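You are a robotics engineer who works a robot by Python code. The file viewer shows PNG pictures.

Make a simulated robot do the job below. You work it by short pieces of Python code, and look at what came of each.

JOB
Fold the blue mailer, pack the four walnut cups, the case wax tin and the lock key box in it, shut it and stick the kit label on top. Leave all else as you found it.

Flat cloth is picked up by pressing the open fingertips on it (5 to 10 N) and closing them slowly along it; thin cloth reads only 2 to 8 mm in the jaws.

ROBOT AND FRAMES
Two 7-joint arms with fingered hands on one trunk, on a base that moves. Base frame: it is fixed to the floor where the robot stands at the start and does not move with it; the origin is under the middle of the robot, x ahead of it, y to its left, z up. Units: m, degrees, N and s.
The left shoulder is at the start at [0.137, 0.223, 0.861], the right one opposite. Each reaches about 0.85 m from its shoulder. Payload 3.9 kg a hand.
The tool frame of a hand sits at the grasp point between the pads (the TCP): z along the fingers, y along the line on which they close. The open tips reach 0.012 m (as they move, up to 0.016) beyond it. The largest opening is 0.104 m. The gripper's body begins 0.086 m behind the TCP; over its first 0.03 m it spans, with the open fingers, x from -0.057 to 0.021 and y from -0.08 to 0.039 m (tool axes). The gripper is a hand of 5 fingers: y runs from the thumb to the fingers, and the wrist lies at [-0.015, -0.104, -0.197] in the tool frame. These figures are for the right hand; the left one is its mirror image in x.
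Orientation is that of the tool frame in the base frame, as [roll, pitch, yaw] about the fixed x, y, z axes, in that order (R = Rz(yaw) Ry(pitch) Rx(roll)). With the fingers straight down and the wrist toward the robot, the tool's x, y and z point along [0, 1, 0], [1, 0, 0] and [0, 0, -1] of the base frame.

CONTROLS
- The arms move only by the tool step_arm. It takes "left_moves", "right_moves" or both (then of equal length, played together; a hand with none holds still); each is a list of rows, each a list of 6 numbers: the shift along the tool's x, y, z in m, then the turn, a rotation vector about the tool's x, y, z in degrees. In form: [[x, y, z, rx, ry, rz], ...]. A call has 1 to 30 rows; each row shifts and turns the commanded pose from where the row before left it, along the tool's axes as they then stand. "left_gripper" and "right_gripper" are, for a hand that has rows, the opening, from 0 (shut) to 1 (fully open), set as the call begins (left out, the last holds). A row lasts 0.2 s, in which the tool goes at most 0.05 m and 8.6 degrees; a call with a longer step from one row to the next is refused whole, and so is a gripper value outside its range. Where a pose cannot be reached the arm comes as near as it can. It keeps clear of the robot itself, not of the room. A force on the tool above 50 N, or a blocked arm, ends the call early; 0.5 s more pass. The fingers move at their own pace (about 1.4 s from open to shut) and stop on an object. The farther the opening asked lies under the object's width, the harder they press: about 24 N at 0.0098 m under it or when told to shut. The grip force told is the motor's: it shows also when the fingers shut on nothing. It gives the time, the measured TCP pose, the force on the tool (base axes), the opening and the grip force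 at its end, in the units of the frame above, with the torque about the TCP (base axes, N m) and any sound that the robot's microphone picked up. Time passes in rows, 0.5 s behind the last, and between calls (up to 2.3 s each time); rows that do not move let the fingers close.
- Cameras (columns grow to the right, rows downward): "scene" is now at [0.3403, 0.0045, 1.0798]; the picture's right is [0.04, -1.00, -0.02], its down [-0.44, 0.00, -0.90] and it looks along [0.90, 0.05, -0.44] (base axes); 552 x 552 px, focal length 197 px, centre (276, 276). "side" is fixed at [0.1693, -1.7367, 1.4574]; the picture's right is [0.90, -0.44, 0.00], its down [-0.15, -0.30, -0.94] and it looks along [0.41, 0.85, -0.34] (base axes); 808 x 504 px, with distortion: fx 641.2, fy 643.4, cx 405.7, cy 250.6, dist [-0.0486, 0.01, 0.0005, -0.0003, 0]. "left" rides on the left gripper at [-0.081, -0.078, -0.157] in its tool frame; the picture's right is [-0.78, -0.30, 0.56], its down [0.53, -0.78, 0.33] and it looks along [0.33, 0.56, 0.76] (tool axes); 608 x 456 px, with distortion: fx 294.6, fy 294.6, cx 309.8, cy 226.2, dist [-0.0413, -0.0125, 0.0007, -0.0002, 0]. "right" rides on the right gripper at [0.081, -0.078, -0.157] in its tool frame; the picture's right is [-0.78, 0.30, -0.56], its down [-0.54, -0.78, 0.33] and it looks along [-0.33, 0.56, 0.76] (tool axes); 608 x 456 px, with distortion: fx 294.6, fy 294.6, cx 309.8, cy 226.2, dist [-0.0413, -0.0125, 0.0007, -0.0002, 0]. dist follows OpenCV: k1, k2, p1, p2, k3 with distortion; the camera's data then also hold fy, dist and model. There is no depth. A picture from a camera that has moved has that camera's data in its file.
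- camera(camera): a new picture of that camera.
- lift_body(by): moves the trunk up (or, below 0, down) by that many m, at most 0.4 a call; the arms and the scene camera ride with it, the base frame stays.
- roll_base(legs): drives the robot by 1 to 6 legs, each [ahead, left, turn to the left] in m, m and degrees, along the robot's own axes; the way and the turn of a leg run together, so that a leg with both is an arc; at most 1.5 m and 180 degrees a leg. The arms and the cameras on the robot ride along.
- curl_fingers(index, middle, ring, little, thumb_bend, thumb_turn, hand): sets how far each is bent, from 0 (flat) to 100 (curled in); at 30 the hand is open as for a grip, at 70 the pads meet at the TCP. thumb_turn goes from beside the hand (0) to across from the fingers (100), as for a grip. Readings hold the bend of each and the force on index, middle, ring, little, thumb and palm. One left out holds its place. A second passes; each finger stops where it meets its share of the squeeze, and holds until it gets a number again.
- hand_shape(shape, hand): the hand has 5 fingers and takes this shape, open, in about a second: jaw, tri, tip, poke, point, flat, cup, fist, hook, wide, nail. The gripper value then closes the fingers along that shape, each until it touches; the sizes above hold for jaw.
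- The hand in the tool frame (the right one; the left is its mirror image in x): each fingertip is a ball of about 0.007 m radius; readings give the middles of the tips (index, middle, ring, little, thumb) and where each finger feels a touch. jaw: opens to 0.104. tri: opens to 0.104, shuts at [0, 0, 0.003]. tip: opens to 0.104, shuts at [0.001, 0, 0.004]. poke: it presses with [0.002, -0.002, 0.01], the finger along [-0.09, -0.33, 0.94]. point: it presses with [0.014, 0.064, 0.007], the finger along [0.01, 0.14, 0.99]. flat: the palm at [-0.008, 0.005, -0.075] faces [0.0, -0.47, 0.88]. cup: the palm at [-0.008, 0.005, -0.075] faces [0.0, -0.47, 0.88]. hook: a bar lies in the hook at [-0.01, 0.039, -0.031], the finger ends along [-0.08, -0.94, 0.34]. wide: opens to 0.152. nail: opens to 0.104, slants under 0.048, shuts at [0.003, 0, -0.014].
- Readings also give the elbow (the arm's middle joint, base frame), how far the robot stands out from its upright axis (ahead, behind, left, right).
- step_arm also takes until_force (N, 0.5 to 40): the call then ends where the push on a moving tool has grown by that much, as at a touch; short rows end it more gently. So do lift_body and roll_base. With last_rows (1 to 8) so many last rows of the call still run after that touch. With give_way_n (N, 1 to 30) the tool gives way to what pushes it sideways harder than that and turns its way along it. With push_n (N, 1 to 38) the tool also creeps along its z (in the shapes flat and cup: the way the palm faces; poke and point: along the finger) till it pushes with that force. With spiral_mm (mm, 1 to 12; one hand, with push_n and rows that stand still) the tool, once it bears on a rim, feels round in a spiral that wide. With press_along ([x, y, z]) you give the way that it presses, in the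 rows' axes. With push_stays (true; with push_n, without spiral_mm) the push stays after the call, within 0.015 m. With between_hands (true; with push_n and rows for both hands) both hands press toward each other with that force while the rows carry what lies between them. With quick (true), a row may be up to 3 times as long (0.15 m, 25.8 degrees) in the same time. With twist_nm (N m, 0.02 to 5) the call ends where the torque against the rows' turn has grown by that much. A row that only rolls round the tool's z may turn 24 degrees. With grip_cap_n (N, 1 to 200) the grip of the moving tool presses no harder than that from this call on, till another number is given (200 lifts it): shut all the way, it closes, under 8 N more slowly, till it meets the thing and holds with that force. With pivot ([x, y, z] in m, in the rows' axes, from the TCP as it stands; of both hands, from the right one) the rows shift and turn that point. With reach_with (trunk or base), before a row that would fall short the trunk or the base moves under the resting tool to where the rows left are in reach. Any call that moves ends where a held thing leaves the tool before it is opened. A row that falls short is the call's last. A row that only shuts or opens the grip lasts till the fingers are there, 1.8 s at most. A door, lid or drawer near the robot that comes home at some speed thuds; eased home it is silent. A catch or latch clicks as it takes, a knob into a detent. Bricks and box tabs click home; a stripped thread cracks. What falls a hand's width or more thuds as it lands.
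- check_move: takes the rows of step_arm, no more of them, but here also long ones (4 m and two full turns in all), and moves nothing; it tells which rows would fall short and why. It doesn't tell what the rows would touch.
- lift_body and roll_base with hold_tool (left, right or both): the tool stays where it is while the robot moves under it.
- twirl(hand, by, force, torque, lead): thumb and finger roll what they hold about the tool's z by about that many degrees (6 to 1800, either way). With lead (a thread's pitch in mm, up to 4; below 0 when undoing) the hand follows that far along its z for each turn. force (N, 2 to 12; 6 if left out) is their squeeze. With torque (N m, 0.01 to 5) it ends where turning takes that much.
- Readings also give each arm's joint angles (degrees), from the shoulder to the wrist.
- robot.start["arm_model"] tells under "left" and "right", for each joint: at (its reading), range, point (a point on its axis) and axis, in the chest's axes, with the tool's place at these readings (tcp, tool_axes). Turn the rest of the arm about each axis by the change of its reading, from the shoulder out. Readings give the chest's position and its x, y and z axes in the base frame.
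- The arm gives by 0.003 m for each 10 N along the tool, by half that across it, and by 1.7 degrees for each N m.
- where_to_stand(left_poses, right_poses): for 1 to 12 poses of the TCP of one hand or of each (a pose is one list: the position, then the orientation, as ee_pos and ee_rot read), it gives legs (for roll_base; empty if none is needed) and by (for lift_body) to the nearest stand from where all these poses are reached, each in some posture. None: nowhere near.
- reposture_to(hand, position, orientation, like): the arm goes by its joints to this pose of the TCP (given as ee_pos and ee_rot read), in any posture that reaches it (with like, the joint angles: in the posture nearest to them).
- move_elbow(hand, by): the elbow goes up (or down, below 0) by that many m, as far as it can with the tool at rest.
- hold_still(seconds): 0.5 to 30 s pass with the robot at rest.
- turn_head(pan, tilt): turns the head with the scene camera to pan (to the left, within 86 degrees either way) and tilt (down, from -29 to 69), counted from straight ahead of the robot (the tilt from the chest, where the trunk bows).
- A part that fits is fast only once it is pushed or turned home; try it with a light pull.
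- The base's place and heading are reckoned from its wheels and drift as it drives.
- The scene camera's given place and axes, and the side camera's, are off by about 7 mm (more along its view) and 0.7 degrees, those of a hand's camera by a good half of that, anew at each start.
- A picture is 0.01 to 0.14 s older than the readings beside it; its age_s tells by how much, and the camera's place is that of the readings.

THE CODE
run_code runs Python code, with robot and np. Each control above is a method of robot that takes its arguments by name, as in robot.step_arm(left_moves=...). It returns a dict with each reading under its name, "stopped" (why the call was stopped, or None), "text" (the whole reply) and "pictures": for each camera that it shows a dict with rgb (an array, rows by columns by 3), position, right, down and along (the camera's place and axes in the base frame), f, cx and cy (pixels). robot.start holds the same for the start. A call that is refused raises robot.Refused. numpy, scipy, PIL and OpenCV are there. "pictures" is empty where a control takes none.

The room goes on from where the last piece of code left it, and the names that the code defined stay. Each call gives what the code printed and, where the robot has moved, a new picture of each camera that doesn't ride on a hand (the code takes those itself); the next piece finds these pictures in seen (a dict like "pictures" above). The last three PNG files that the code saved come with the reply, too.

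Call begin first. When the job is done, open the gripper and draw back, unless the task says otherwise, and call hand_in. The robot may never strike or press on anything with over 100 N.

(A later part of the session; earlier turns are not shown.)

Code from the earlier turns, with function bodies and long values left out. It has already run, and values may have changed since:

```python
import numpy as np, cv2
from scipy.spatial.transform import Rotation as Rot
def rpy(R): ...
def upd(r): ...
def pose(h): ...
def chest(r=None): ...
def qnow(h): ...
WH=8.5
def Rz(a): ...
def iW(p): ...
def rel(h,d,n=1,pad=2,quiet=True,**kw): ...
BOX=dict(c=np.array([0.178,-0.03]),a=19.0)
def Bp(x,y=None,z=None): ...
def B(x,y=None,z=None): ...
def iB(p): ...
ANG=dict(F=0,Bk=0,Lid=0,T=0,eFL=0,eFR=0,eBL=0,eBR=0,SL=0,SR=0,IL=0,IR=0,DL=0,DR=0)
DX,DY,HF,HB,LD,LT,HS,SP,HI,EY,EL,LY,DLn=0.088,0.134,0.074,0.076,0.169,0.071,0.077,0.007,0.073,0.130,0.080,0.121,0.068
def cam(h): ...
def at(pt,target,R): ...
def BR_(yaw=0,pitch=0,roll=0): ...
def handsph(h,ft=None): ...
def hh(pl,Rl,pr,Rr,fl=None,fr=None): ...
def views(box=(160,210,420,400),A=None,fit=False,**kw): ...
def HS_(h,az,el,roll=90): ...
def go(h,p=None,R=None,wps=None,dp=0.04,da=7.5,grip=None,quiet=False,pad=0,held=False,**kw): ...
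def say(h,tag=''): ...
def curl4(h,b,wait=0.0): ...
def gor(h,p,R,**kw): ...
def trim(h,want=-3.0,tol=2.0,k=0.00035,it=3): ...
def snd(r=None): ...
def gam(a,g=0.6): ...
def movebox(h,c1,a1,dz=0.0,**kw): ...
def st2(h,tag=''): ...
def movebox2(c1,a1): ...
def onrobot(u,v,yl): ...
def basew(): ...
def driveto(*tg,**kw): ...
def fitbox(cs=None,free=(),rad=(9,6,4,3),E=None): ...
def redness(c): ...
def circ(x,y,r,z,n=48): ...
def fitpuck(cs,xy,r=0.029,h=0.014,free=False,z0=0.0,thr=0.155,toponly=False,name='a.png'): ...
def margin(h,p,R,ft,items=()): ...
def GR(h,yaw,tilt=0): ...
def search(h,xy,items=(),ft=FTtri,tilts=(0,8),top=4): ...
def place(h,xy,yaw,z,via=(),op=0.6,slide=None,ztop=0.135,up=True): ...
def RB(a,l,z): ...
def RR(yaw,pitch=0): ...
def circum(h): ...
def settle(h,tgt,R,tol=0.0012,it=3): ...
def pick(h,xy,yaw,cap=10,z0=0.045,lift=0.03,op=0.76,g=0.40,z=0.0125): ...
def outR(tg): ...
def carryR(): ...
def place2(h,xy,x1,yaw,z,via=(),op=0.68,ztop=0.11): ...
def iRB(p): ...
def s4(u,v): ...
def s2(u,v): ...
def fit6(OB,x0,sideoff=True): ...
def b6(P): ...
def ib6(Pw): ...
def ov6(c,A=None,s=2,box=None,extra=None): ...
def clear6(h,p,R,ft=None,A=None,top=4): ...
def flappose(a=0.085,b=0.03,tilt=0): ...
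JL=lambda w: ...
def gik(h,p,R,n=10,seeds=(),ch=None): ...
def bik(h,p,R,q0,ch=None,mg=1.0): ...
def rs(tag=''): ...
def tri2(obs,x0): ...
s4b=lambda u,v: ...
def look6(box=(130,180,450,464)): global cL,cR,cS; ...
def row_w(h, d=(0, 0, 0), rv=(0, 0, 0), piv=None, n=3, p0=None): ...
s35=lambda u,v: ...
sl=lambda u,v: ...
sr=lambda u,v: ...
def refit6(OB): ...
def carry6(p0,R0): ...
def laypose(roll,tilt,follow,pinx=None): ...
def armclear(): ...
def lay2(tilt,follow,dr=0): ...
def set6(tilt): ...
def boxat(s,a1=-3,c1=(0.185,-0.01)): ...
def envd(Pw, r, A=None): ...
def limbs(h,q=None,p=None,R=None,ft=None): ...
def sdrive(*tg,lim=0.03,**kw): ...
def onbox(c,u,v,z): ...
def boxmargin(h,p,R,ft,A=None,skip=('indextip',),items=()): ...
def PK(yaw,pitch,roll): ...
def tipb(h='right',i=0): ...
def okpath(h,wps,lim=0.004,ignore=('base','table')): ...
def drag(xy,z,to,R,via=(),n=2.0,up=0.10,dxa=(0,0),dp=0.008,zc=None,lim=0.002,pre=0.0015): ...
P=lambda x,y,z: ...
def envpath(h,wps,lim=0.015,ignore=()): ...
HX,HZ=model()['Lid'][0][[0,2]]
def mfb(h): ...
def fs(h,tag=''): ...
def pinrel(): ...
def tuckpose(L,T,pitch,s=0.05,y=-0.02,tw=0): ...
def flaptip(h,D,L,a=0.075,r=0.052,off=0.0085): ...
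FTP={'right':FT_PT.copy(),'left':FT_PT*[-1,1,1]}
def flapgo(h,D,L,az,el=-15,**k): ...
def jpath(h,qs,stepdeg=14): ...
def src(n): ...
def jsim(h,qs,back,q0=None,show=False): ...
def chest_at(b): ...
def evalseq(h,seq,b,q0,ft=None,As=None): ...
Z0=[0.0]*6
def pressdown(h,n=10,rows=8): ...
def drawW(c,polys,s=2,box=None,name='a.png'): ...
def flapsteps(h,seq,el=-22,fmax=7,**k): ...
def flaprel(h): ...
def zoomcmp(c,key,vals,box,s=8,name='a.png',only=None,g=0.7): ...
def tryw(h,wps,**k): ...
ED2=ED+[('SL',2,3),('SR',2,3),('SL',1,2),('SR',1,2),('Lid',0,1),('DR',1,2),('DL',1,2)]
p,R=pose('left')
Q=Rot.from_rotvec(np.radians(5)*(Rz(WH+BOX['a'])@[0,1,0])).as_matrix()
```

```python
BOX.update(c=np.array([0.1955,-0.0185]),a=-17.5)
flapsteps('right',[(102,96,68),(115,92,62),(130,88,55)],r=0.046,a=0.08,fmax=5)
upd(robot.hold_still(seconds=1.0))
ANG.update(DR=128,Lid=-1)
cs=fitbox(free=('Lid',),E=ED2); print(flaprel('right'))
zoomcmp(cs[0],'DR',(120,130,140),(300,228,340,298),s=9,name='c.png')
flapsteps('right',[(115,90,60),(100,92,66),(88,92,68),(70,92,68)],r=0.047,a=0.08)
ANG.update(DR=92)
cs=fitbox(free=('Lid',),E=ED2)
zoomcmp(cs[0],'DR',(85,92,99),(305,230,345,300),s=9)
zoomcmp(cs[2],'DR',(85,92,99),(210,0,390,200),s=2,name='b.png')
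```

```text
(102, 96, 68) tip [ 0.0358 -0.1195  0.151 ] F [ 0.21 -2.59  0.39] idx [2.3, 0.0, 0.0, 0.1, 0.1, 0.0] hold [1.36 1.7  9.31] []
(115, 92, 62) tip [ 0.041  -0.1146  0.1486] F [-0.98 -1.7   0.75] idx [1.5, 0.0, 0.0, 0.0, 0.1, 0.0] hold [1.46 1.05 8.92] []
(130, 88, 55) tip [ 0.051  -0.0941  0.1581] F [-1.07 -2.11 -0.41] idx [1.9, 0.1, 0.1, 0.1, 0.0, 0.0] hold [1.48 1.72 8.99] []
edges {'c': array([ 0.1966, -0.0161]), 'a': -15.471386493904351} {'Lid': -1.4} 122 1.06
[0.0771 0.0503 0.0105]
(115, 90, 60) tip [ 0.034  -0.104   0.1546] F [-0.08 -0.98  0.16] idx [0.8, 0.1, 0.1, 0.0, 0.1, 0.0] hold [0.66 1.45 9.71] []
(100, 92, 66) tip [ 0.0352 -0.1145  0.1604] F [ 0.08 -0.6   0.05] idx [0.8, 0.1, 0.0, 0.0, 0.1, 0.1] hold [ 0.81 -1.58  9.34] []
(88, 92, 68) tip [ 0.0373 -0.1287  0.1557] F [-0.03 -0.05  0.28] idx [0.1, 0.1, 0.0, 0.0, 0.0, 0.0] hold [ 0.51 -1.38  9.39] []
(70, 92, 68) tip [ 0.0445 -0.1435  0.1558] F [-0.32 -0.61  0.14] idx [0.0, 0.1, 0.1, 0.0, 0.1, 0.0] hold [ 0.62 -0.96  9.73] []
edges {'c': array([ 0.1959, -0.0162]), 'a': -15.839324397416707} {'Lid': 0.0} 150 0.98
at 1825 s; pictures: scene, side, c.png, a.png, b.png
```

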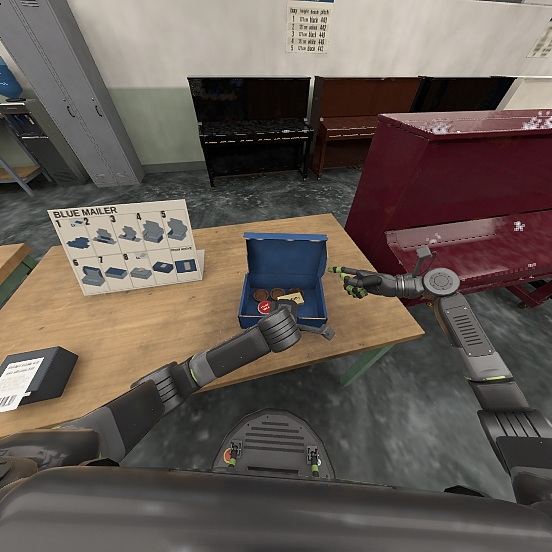

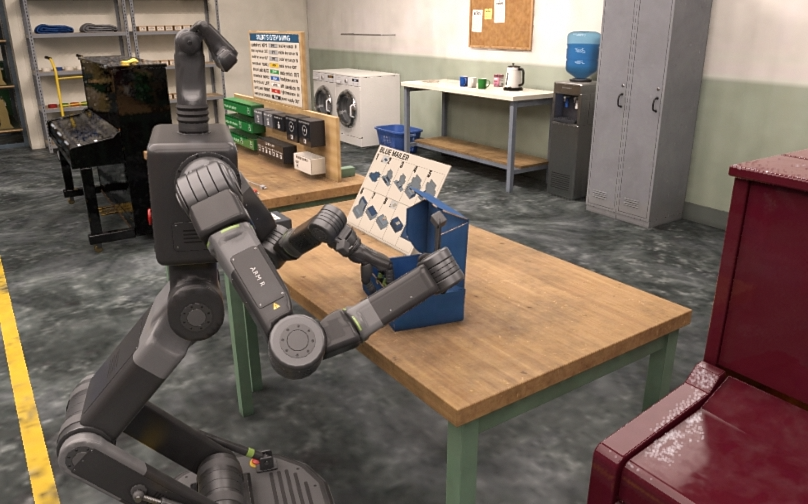

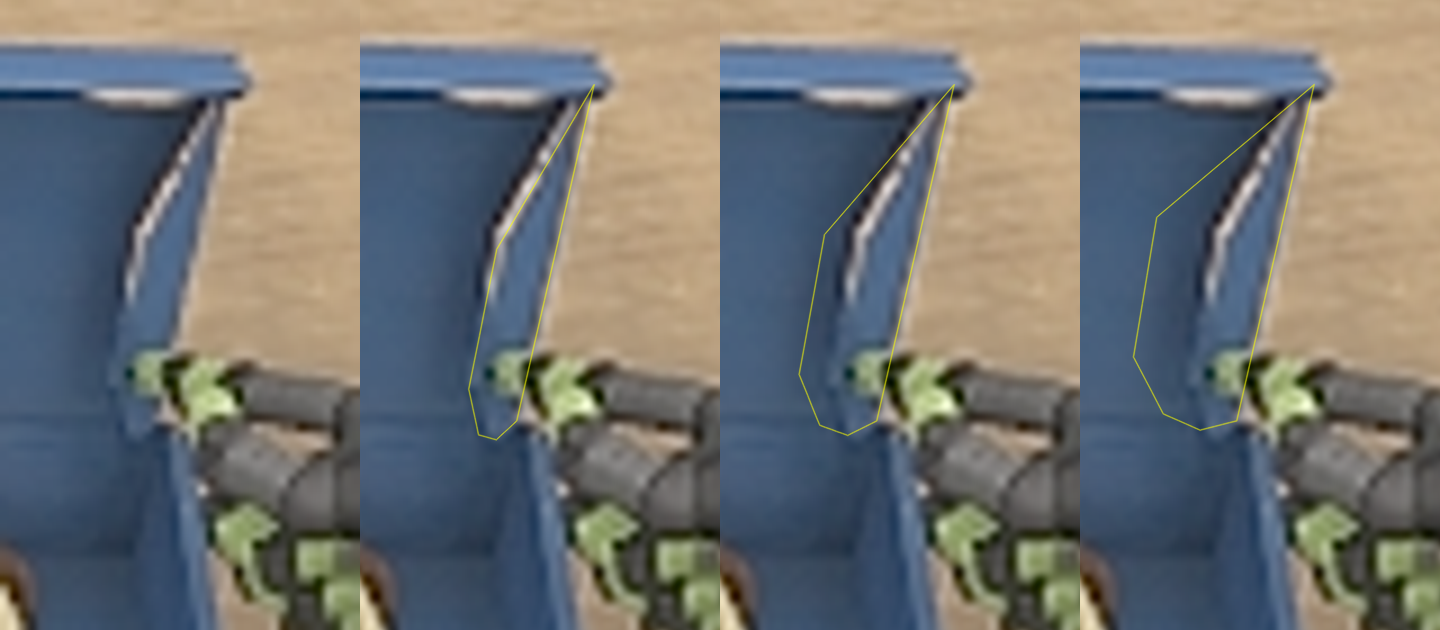

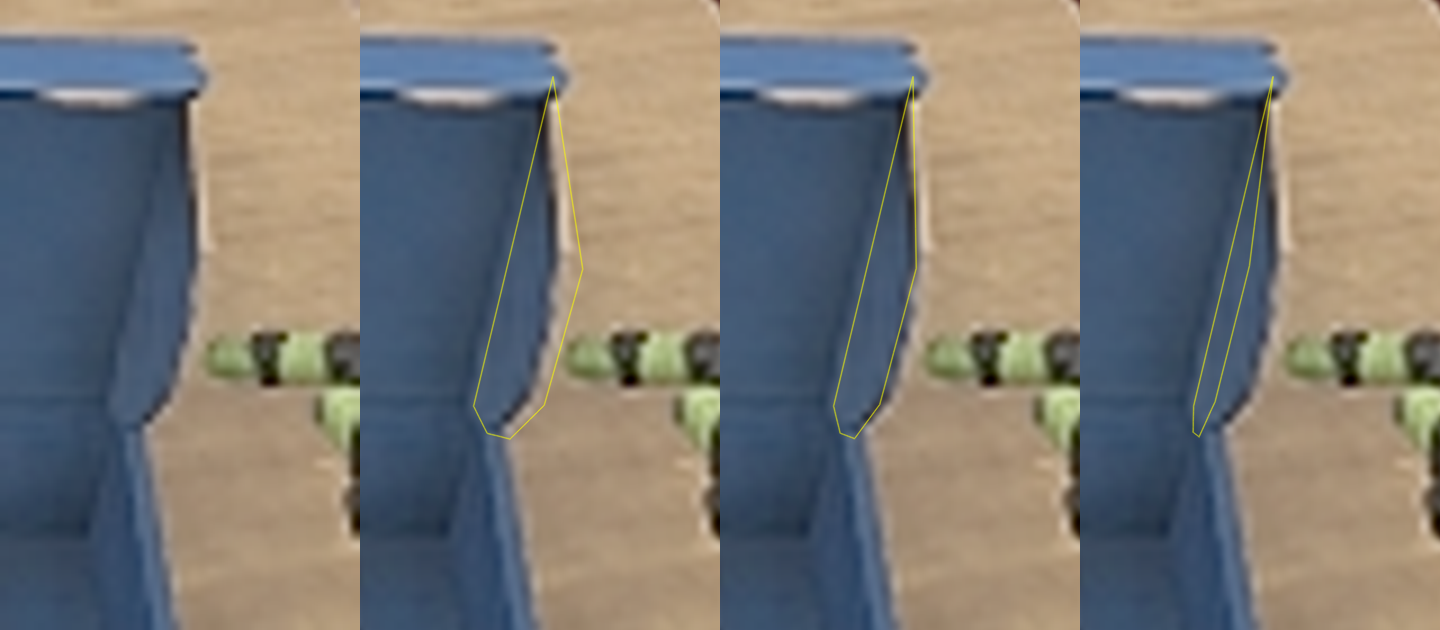

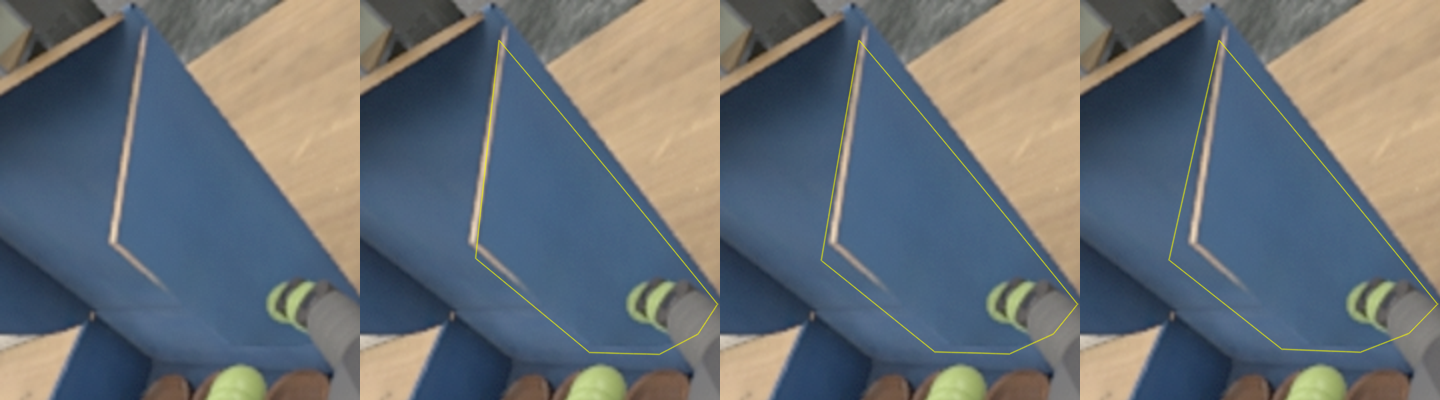

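```python
flapsteps('right',[(100,90,66),(118,88,60),(128,87,56),(135,86,53)],r=0.047,a=0.08,fmax=5)
upd(robot.hold_still(seconds=1.0))
ANG.update(DR=130,Lid=-3); c=cam('scene')
zoomcmp(c,'DR',(120,130,140),(295,225,335,295),s=9,name='c.png')
flapsteps('right',[(120,87,58),(106,88,62),(96,89,66),(70,90,68)],r=0.047,a=0.08)
ANG.update(DR=97)
cs=fitbox(free=('Lid',),E=ED2)
zoomcmp(cs[0],'DR',(90,96,102),(305,230,345,300),s=9)
zoomcmp(cs[2],'DR',(90,96,102),(210,0,390,200),s=2,name='b.png')
```

```text
(100, 90, 66) tip [ 0.0415 -0.117   0.1571] F [-0.04 -0.85 -0.05] idx [0.6, 0.0, 0.0, 0.1, 0.0, 0.1] hold [ 1.03 -0.22  9.43] []
(118, 88, 60) tip [ 0.0395 -0.1048  0.1564] F [-0.38 -0.81  0.32] idx [1.3, 0.0, 0.0, 0.0, 0.1, 0.0] hold [ 0.21  2.6  10.33] []
(128, 87, 56) tip [ 0.0396 -0.0956  0.1517] F [-0.39 -2.02 -0.07] idx [1.5, 0.0, 0.0, 0.0, 0.0, 0.0] hold [0.19 2.63 9.97] []
(135, 86, 53) tip [ 0.0561 -0.09    0.1591] F [-0.89 -1.46  0.15] idx [1.8, 0.0, 0.1, 0.1, 0.1, 0.0] hold [1.09 1.76 9.88] []
(120, 87, 58) tip [ 0.0514 -0.1081  0.1574] F [-0.68 -0.66 -0.09] idx [0.5, 0.0, 0.0, 0.0, 0.0, 0.0] hold [1.05 0.5  9.46] []
(106, 88, 62) tip [ 0.0453 -0.1145  0.1606] F [-0.47 -0.23 -0.23] idx [0.3, 0.0, 0.0, 0.0, 0.0, 0.0] hold [ 0.68 -0.01  9.59] []
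(96, 89, 66) tip [ 0.045  -0.1229  0.1579] F [-0.25 -0.06 -0.07] idx [0.0, 0.1, 0.0, 0.0, 0.0, 0.1] hold [0.84 1.   9.85] []
(70, 90, 68) tip [ 0.045  -0.1426  0.1552] F [ 0.29  0.07 -0.29] idx [0.0, 0.0, 0.0, 0.0, 0.1, 0.0] hold [ 1.38 -0.2   8.95] []
edges {'c': array([ 0.1947, -0.016 ]), 'a': -16.1511572158119} {'Lid': -2.8} 143 0.93
at 1842 s; pictures: scene, side, c.png, a.png, b.png
```

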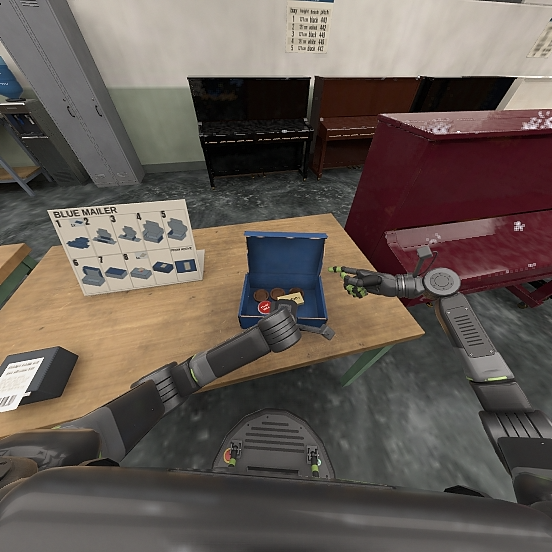

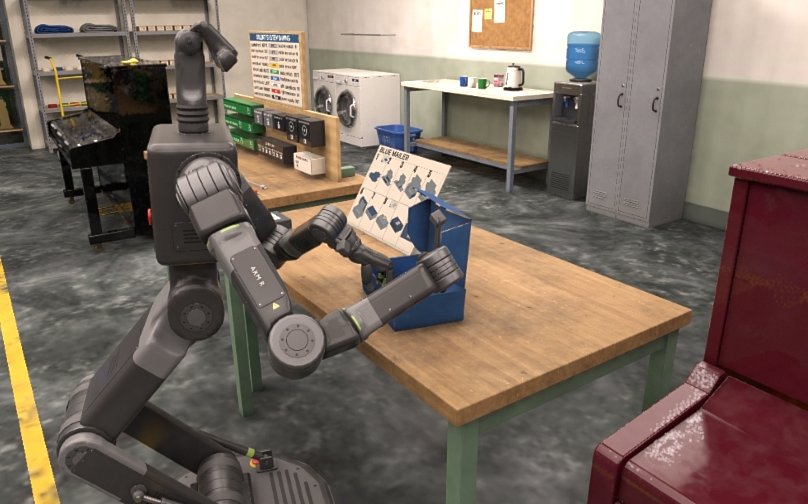

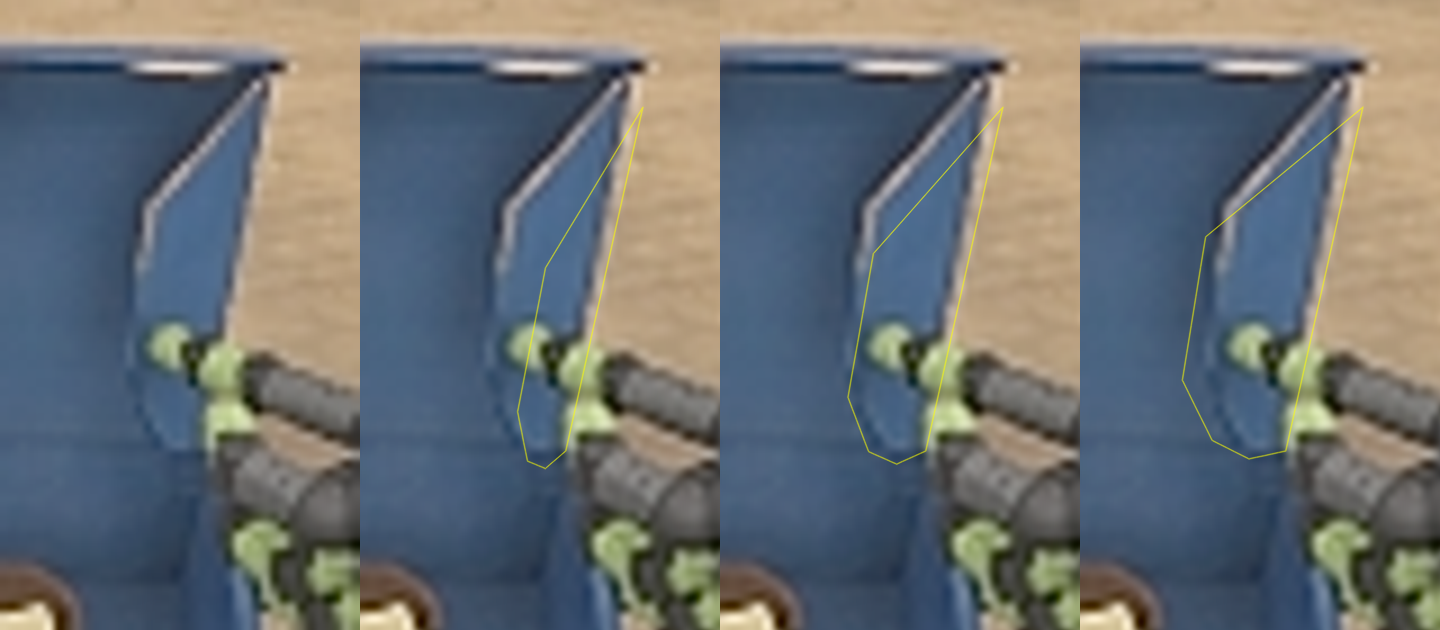

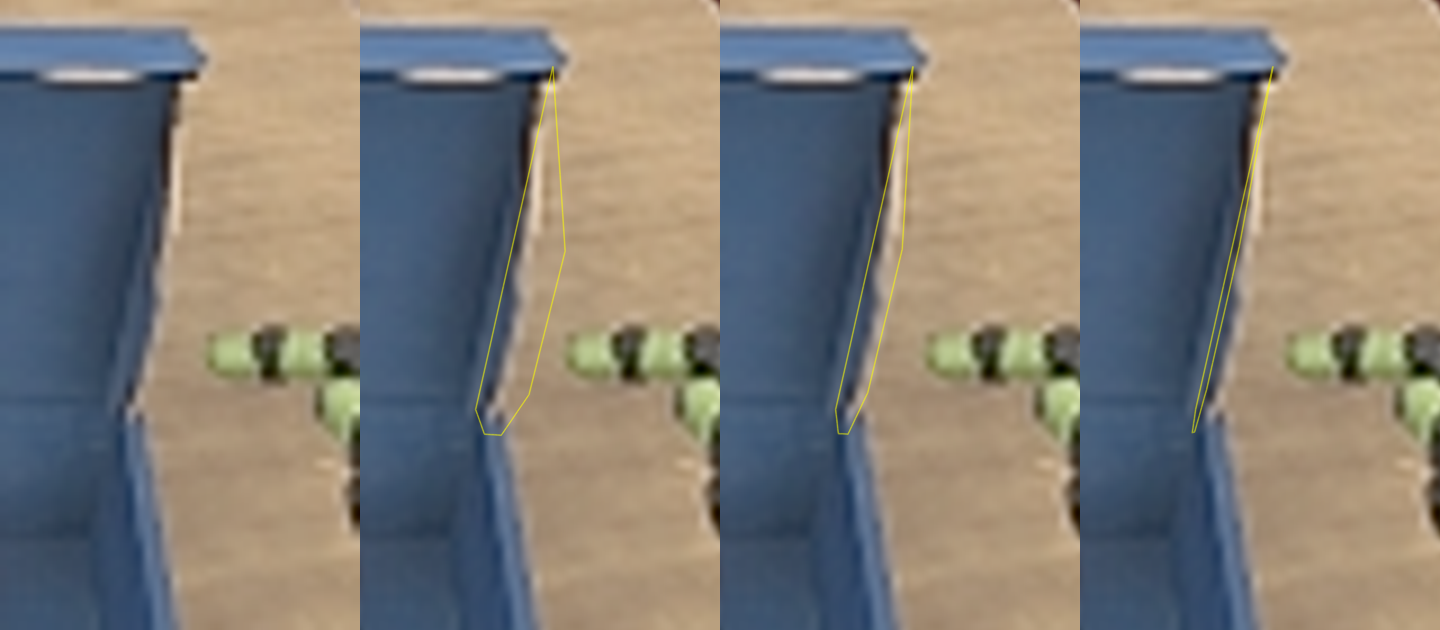

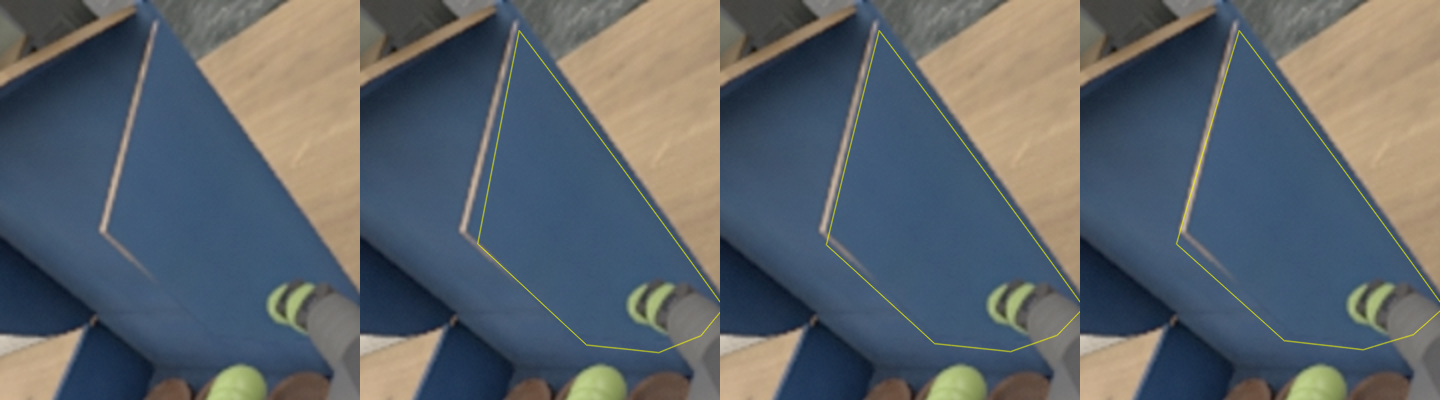

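```python
ANG.update(DR=99,DL=100)
def uv(a): a=np.radians(a); return np.array([np.cos(a),0,np.sin(a)])
def tuckpt(L,T,s,y,off=0.0085): return np.array([HX,y,HZ])+LD*uv(L)+s*uv(L+T)+off*uv(L+T-90)
def lidpt(L,u,y,off=0.0085): return np.array([HX,y,HZ])+(LD-u)*uv(L)+off*uv(L-90)
def fing(h,P,az,el,roll=90): R=HS_(h,az,el,roll); return at(FTP[h][0],Bp(*P),R),R
b=basew()
S1=[(86,69,80,-35),(100,74,80,-35),(118,79,76,-32),(135,78,72,-30),(150,76,68,-28)]
seq=[fing('right',tuckpt(L,T,0.04,-0.09),az,el) for L,T,az,el in S1]; As=[dict(Lid=L-89,T=T) for L,T,az,el in S1]
evalseq('right',seq,b,qnow('right'),FTP['right'],As)
print('backstop')
for az,el,y in ((90,-22,-0.10),(95,-25,-0.10),(88,-30,-0.105)):
    w=fing('right',(0.0895+0.0075,y,0.05),az,el); evalseq('right',[w],b,qnow('right'),FTP['right'],[dict(Lid=64,T=100)])
def jawft(h,yf,yt):
    f=np.array([[0.0067,yf,0.0035],[-0.0108,yf,0.0042],[-0.0274,yf,0],[-0.0419,yf+0.001,-0.0125],[0,-yt,0.0026]]); return f*[1 if h=='right' else -1,1,1]
YF=0.033
def corner(L,T,y=-0.04,u=0.033,s=0.045,gap=0.0):
    Pf=lidpt(L,u,y); Pt=tuckpt(L,T,s,y,off=0.0085+gap); d=Pf-Pt; pitch=np.degrees(np.arctan2(d[2],d[0])); R=BR_(0,pitch)
    return B(*Pf)-R@np.array([0,YF,0.004]),R,np.linalg.norm(d)-YF,pitch
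print('corner')
for L,T,s,gap in ((150,76,0.055,0.012),(151,76,0.048,0),(153,90,0.046,0),(153,104,0.045,0),(160,104,0.045,0)):
    p,R,yt,pitch=corner(L,T,s=s,gap=gap); print((L,T),'yt %.3f pitch %.0f'%(yt,pitch),iB(p).round(3),hh(p,R,*seq[-1],jawft('left',YF,yt),FTP['right']),boxmargin('left',p,R,jawft('left',YF,yt),dict(Lid=L-89,T=T),skip=('indextip','middletip','ringtip','thumbtip')))
    evalseq('left',[(p,R)],b,qnow('left'),jawft('left',YF,yt),[dict(Lid=L-89,T=T)])
```

```text
[ 57.  34. -25.  88.  99. -94.  48.] e 0.000 wr 0.48 card 0.452 disp 0.749 table 0.204 box 0.009 T-index
[ 49.  39. -22. 101. 101. -91.  53.] e 0.000 wr 0.43 card 0.462 disp 0.732 table 0.207 box 0.009 T-index
[ 33.  45. -16. 116. 100. -81.  55.] e 0.000 wr 0.37 card 0.471 disp 0.711 table 0.211 box 0.007 T-index
[ 16.  48. -12. 125.  96. -72.  54.] e 0.000 wr 0.32 card 0.474 disp 0.693 table 0.167 box 0.005 T-index
[  2.  48.  -9. 129.  90. -63.  50.] e 0.000 wr 0.31 card 0.470 disp 0.682 table 0.121 box 0.004 T-index
backstop
[ 50.  21. -25.  38.  98. -96.  -8.] e 0.000 wr 0.61 card 0.415 disp 0.744 table 0.023 box -0.004 SR-thumbtip
[  58.   18.  -28.   27.   94. -101.  -14.] e 0.000 wr 0.62 card 0.415 disp 0.744 table 0.027 box -0.002 SR-thumbtip
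[ 48.  25. -28.  51.  95. -92.   2.] e 0.000 wr 0.59 card 0.420 disp 0.749 table 0.035 box -0.002 SR-thumbtip
corner
(150, 76) yt 0.054 pitch 11 [-0.057 -0.04   0.151] (38, 'thumbtip', 'indextip') (np.float64(0.012664036301597093), 'Lid-littletip')
[  44.    1.  -57.  115.   -5. -111.   55.] e 0.000 wr 0.37 card 0.330 disp 0.294 table 0.079 box -0.001 Lid-middletip
(151, 76) yt 0.042 pitch 16 [-0.058 -0.04   0.146] (33, 'thumb', 'indextip') (np.float64(0.011857989437056132), 'Lid-littletip')
[  41.    2.  -60.  117.  -11. -107.   56.] e 0.000 wr 0.36 card 0.334 disp 0.282 table 0.070 box -0.001 Lid-middletip
(153, 90) yt 0.036 pitch 26 [-0.059 -0.04   0.136] (27, 'camera', 'thumb') (np.float64(0.01029168331984715), 'Lid-littletip')
[  37.    5.  -66.  119.  -24. -101.   59.] e 0.000 wr 0.36 card 0.345 disp 0.261 table 0.053 box -0.001 Lid-middletip
(153, 104) yt 0.029 pitch 34 [-0.058 -0.04   0.132] (19, 'camera', 'thumb') (np.float64(0.008434076490186277), 'Lid-littletip')
[ 35.   8. -71. 118. -33. -96.  63.] e 0.000 wr 0.36 card 0.348 disp 0.245 table 0.048 box -0.001 Lid-middletip
(160, 104) yt 0.029 pitch 41 [-0.063 -0.04   0.113] (28, 'camera', 'thumb') (np.float64(0.008434076490186243), 'Lid-littletip')
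[ 33.  10. -76. 116. -43. -91.  69.] e 0.000 wr 0.37 card 0.356 disp 0.228 table 0.040 box -0.001 Lid-middletip
at 1842 s; pictures: none, as the robot has not moved
```

```python
res=[]; ch=chest(); q0=[50,21,-25,50,98,-96,-8]
for y in (-0.095,-0.105,-0.115):
  for az in (80,88,96):
    for el in (-22,-35,-50):
      for roll in (0,25,50,90):
        p,R=fing('right',(0.097,y,0.05),az,el,roll)
        bm=boxmargin('right',p,R,FTP['right'],dict(Lid=64,T=100))
        C,r,nm=handsph('right',FTP['right']); zt=(iW(p+C@R.T)[:,2]-r).min()
        if bm[0]<0.001 or zt<0.008: continue
        q,e=bik('right',p,R,q0,ch,mg=4)
        if e<1e-3: res.append((y,az,el,roll,round(bm[0],4),bm[1],round(zt,3),q.round()))
for r in res: print(r)
```

```text
(-0.095, 96, -35, 50, np.float64(0.0021), 'SR-thumbtip', np.float64(0.032), array([ 64.,  16., -36.,  23.,  86., -94., -53.]))
(-0.095, 96, -50, 25, np.float64(0.0019), 'Bk-index', np.float64(0.043), array([ 66.,  18., -43.,  36.,  78., -90., -64.]))
(-0.105, 88, -22, 50, np.float64(0.0029), 'Bk-index', np.float64(0.01), array([ 55.,  19., -27.,  26.,  94., -92., -54.]))
(-0.105, 88, -35, 50, np.float64(0.0029), 'Bk-index', np.float64(0.032), array([ 53.,  24., -31.,  45.,  87., -89., -38.]))
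(-0.105, 88, -50, 50, np.float64(0.0017), 'SR-thumbtip', np.float64(0.043), array([ 56.,  25., -38.,  56.,  78., -91., -25.]))
(-0.105, 96, -35, 50, np.float64(0.0045), 'Bk-index', np.float64(0.032), array([ 65.,  17., -36.,  20.,  86., -95., -55.]))
(-0.105, 96, -35, 90, np.float64(0.0014), 'SR-thumbtip', np.float64(0.043), array([ 57.,  21., -32.,  40.,  90., -99.,  -5.]))
(-0.105, 96, -50, 25, np.float64(0.0019), 'Bk-index', np.float64(0.043), array([ 66.,  19., -43.,  35.,  78., -90., -66.]))
(-0.105, 96, -50, 50, np.float64(0.0041), 'Bk-index', np.float64(0.043), array([ 62.,  21., -41.,  43.,  79., -94., -37.]))
(-0.115, 80, -22, 90, np.float64(0.002), 'Bk-index', np.float64(0.023), array([ 39.,  26., -20.,  57.,  99., -86.,   4.]))
(-0.115, 80, -35, 50, np.float64(0.0012), 'Bk-index', np.float64(0.032), array([ 45.,  28., -28.,  59.,  86., -84., -27.]))
(-0.115, 80, -35, 90, np.float64(0.001), 'SR-thumbtip', np.float64(0.043), array([ 41.,  28., -24.,  67.,  89., -87.,  16.]))
(-0.115, 80, -50, 50, np.float64(0.0012), 'Bk-index', np.float64(0.043), array([ 51.,  29., -35.,  66.,  77., -88., -14.]))
(-0.115, 88, -22, 50, np.float64(0.0029), 'Bk-index', np.float64(0.01), array([ 56.,  19., -27.,  24.,  94., -92., -56.]))
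(-0.115, 88, -22, 90, np.float64(0.0042), 'Bk-index', np.float64(0.023), array([ 49.,  23., -24.,  41.,  98., -95.,  -7.]))
(-0.115, 88, -35, 50, np.float64(0.0029), 'Bk-index', np.float64(0.032), array([ 53.,  24., -31.,  44.,  87., -90., -39.]))
(-0.115, 88, -35, 90, np.float64(0.0041), 'Bk-index', np.float64(0.043), array([ 49.,  26., -28.,  54.,  91., -93.,   6.]))
(-0.115, 88, -50, 50, np.float64(0.003), 'Bk-index', np.float64(0.043), array([ 56.,  26., -37.,  55.,  78., -92., -26.]))
(-0.115, 88, -50, 90, np.float64(0.0042), 'Bk-index', np.float64(0.043), array([ 52.,  27., -34.,  64.,  82., -95.,  19.]))
(-0.115, 96, -35, 50, np.float64(0.0045), 'Bk-index', np.float64(0.032), array([ 66.,  16., -36.,  17.,  86., -95., -58.]))
(-0.115, 96, -35, 90, np.float64(0.0061), 'Bk-index', np.float64(0.043), array([  57.,   22.,  -32.,   38.,   90., -100.,   -6.]))
(-0.115, 96, -50, 25, np.float64(0.0019), 'Bk-index', np.float64(0.043), array([ 66.,  19., -43.,  34.,  78., -91., -67.]))
(-0.115, 96, -50, 50, np.float64(0.0041), 'Bk-index', np.float64(0.043), array([ 62.,  22., -41.,  42.,  79., -95., -38.]))
(-0.115, 96, -50, 90, np.float64(0.0057), 'Bk-index', np.float64(0.043), array([ 58.,  24., -37.,  53.,  83., -99.,   8.]))
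at 1842 s; pictures: none, as the robot has not moved
```

```python
R1=HS_('right',72,-25,90)
w=fing('right',(0.04,-0.19,0.17),70,-24); go('right',*w,dp=0.02,quiet=True)
rel('left',(0,0,0.002),n=1,pad=2); fs('left')
upd(robot.step_arm(left_moves=[Z0]*5,left_gripper=0.33)); fs('left','open')
p,R=pose('left'); gor('left',p+[0,0,0.075],BR_(0,8),dp=0.02,quiet=True,pad=1); fs('left','up')
cs=fitbox(free=('Lid','T'),E=ED2)
wl=[(B(-0.08,0.06,0.16),BR_(-35,12)),(B(-0.07,0.21,0.18),BR_(-60,20))]
envpath('left',wl); go('left',wps=wl,dp=0.025,da=6,quiet=True)
cs=fitbox(free=('Lid','T'),E=ED2)
L0=ANG['Bk']+ANG['Lid']; P0=tuckpt(L0,ANG['T'],0.04,-0.097,off=0.03); print(P0)
wr=[fing('right',(0.05,-0.18,P0[2]+0.005),78,-33),fing('right',P0,80,-35)]
envpath('right',wr,lim=0.01); go('right',wps=wr,dp=0.025,da=6,quiet=True,pad=2); print(qnow('right'),tipb('right'))
cs=fitbox(free=('Lid','T'),E=ED2); views(box=(170,170,400,370))
```

```text
[-0.0872 -0.0204  0.0405] [-0.14  0.18  6.48] [13.0, 3.8, 2.3, 0.4, 19.1, 0.1] []
open [-0.0871 -0.0198  0.041 ] [-0.11 -0.04  0.07] [0.1, 0.0, 0.0, 0.1, 0.0, 0.1] []
up [-0.0896 -0.019   0.1108] [ 0.18  0.13 -0.7 ] [0.0, 0.0, 0.0, 0.0, 0.1, 0.1] []
edges {'c': array([ 0.1952, -0.0154]), 'a': -15.492646802454168} {'Lid': -5.6, 'T': 71.4} 157 1.1
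clearance [('box', 0.037), ('table', 0.051), ('disp', 0.074)] [ 22.  58. -12. 119.  92. -60. -28.]
edges {'c': array([ 0.1963, -0.0183]), 'a': -14.52511664314172} {'Lid': -5.1, 'T': 72.1} 223 0.79
[ 0.0829 -0.097   0.2892]
clearance [('box', 0.02), ('piano', 0.145), ('table', 0.176)] [ 63.  34. -28.  80. 101. -97.  44.]
[ 62.5  34.  -26.8  81.4 101.8 -96.6  45. ] [ 0.0799 -0.098   0.2865]
edges {'c': array([ 0.1963, -0.0176]), 'a': -14.41915326180498} {'Lid': -4.4, 'T': 71.8} 228 0.83
at 1855 s; pictures: scene, side, a.png, b.png
```

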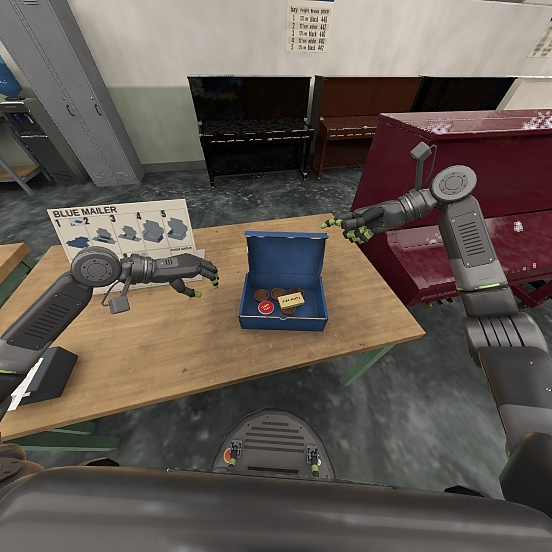

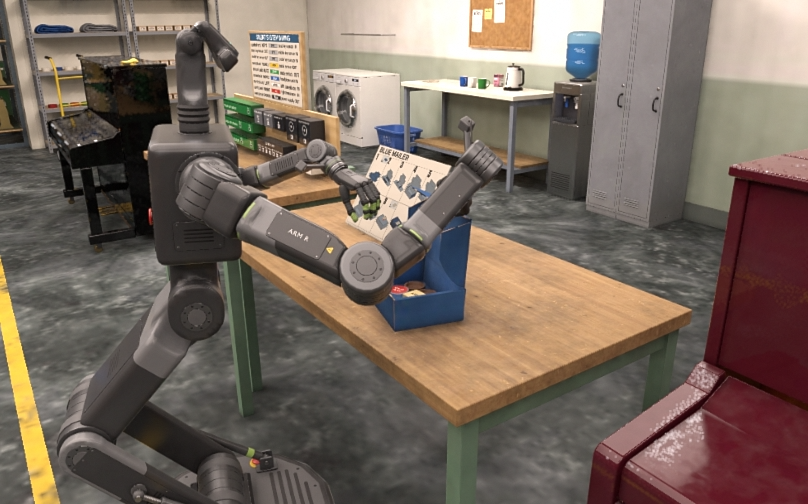

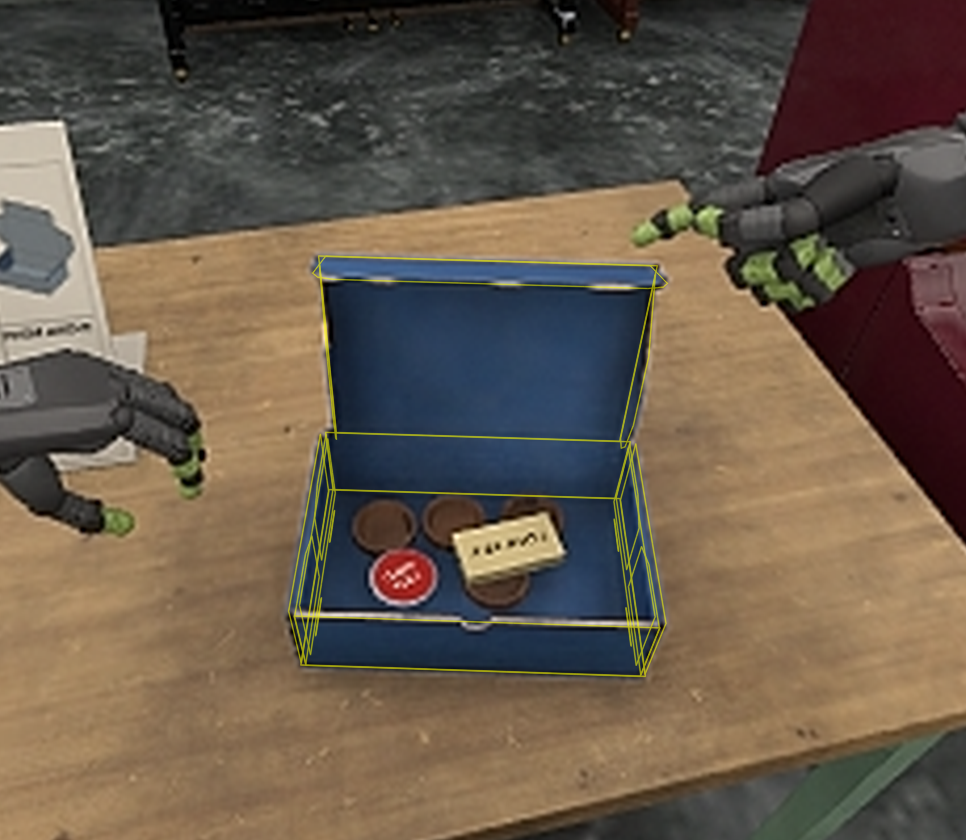

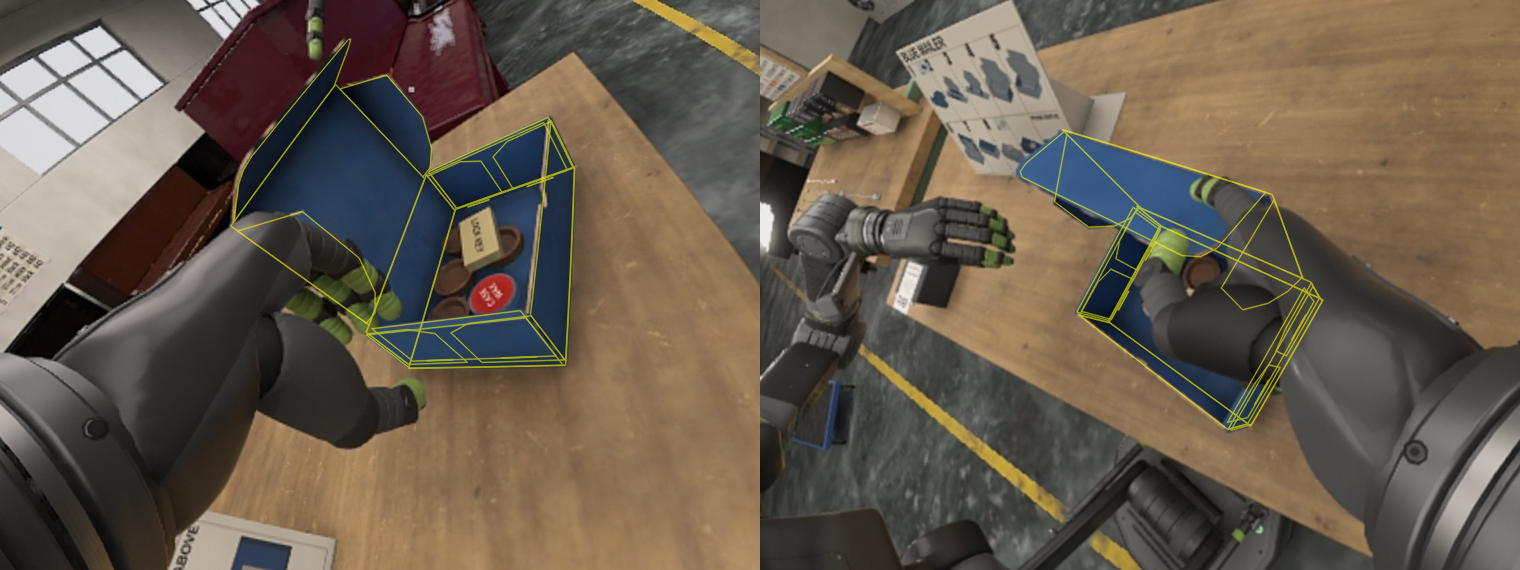

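```python
STE={'dT':0.0}
def steer(seq,s=0.04,y=-0.097,fb=True):
    for L,T,az,el in seq:
        r=go('right',*fing('right',tuckpt(L,T+STE['dT'],s,y),az,el),dp=0.008,da=3,quiet=True,pad=4)
        F=mfb('right'); print((L,round(T+STE['dT'],1)),'tip',tipb('right').round(4),'F',F,'idx',r['right_finger forces'],[x for x in snd() if 'stops so far' not in x])
        if np.linalg.norm(F)>7: print('too much'); break
        if fb and F[0]<-1.0: STE['dT']-=2
        if fb and F[0]>1.0: STE['dT']+=2
steer([(85,72,80,-35),(92,75,80,-35),(100,77,80,-35),(108,79,78,-34),(116,81,76,-33)])
ANG.update(Lid=27,T=80)
cs=fitbox(free=('Lid','T'),E=ED2); views(box=(170,170,400,370))
```

```text
(85, 72.0) tip [ 0.0716 -0.0963  0.268 ] F [0.   0.16 0.57] idx [0.2, 0.0, 0.0, 0.0, 0.0, 0.0] []
(92, 75.0) tip [ 0.0429 -0.0925  0.2659] F [0.2  0.21 0.84] idx [0.5, 0.1, 0.0, 0.0, 0.0, 0.0] []
(100, 77.0) tip [ 0.0176 -0.0927  0.2596] F [-0.17  0.04  2.08] idx [0.6, 0.0, 0.1, 0.1, 0.0, 0.1] []
(108, 79.0) tip [-0.0111 -0.0944  0.2405] F [-0.53  0.46  2.63] idx [1.9, 0.0, 0.0, 0.1, 0.0, 0.0] []
(116, 81.0) tip [-0.033  -0.0957  0.2217] F [-0.37 -0.01  2.77] idx [3.0, 0.1, 0.0, 0.0, 0.0, 0.1] []
edges {'c': array([ 0.1962, -0.0162]), 'a': -14.401515608060384} {'Lid': 20.1, 'T': 89.4} 189 0.95
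at 1868 s; pictures: scene, side, a.png, b.png
```

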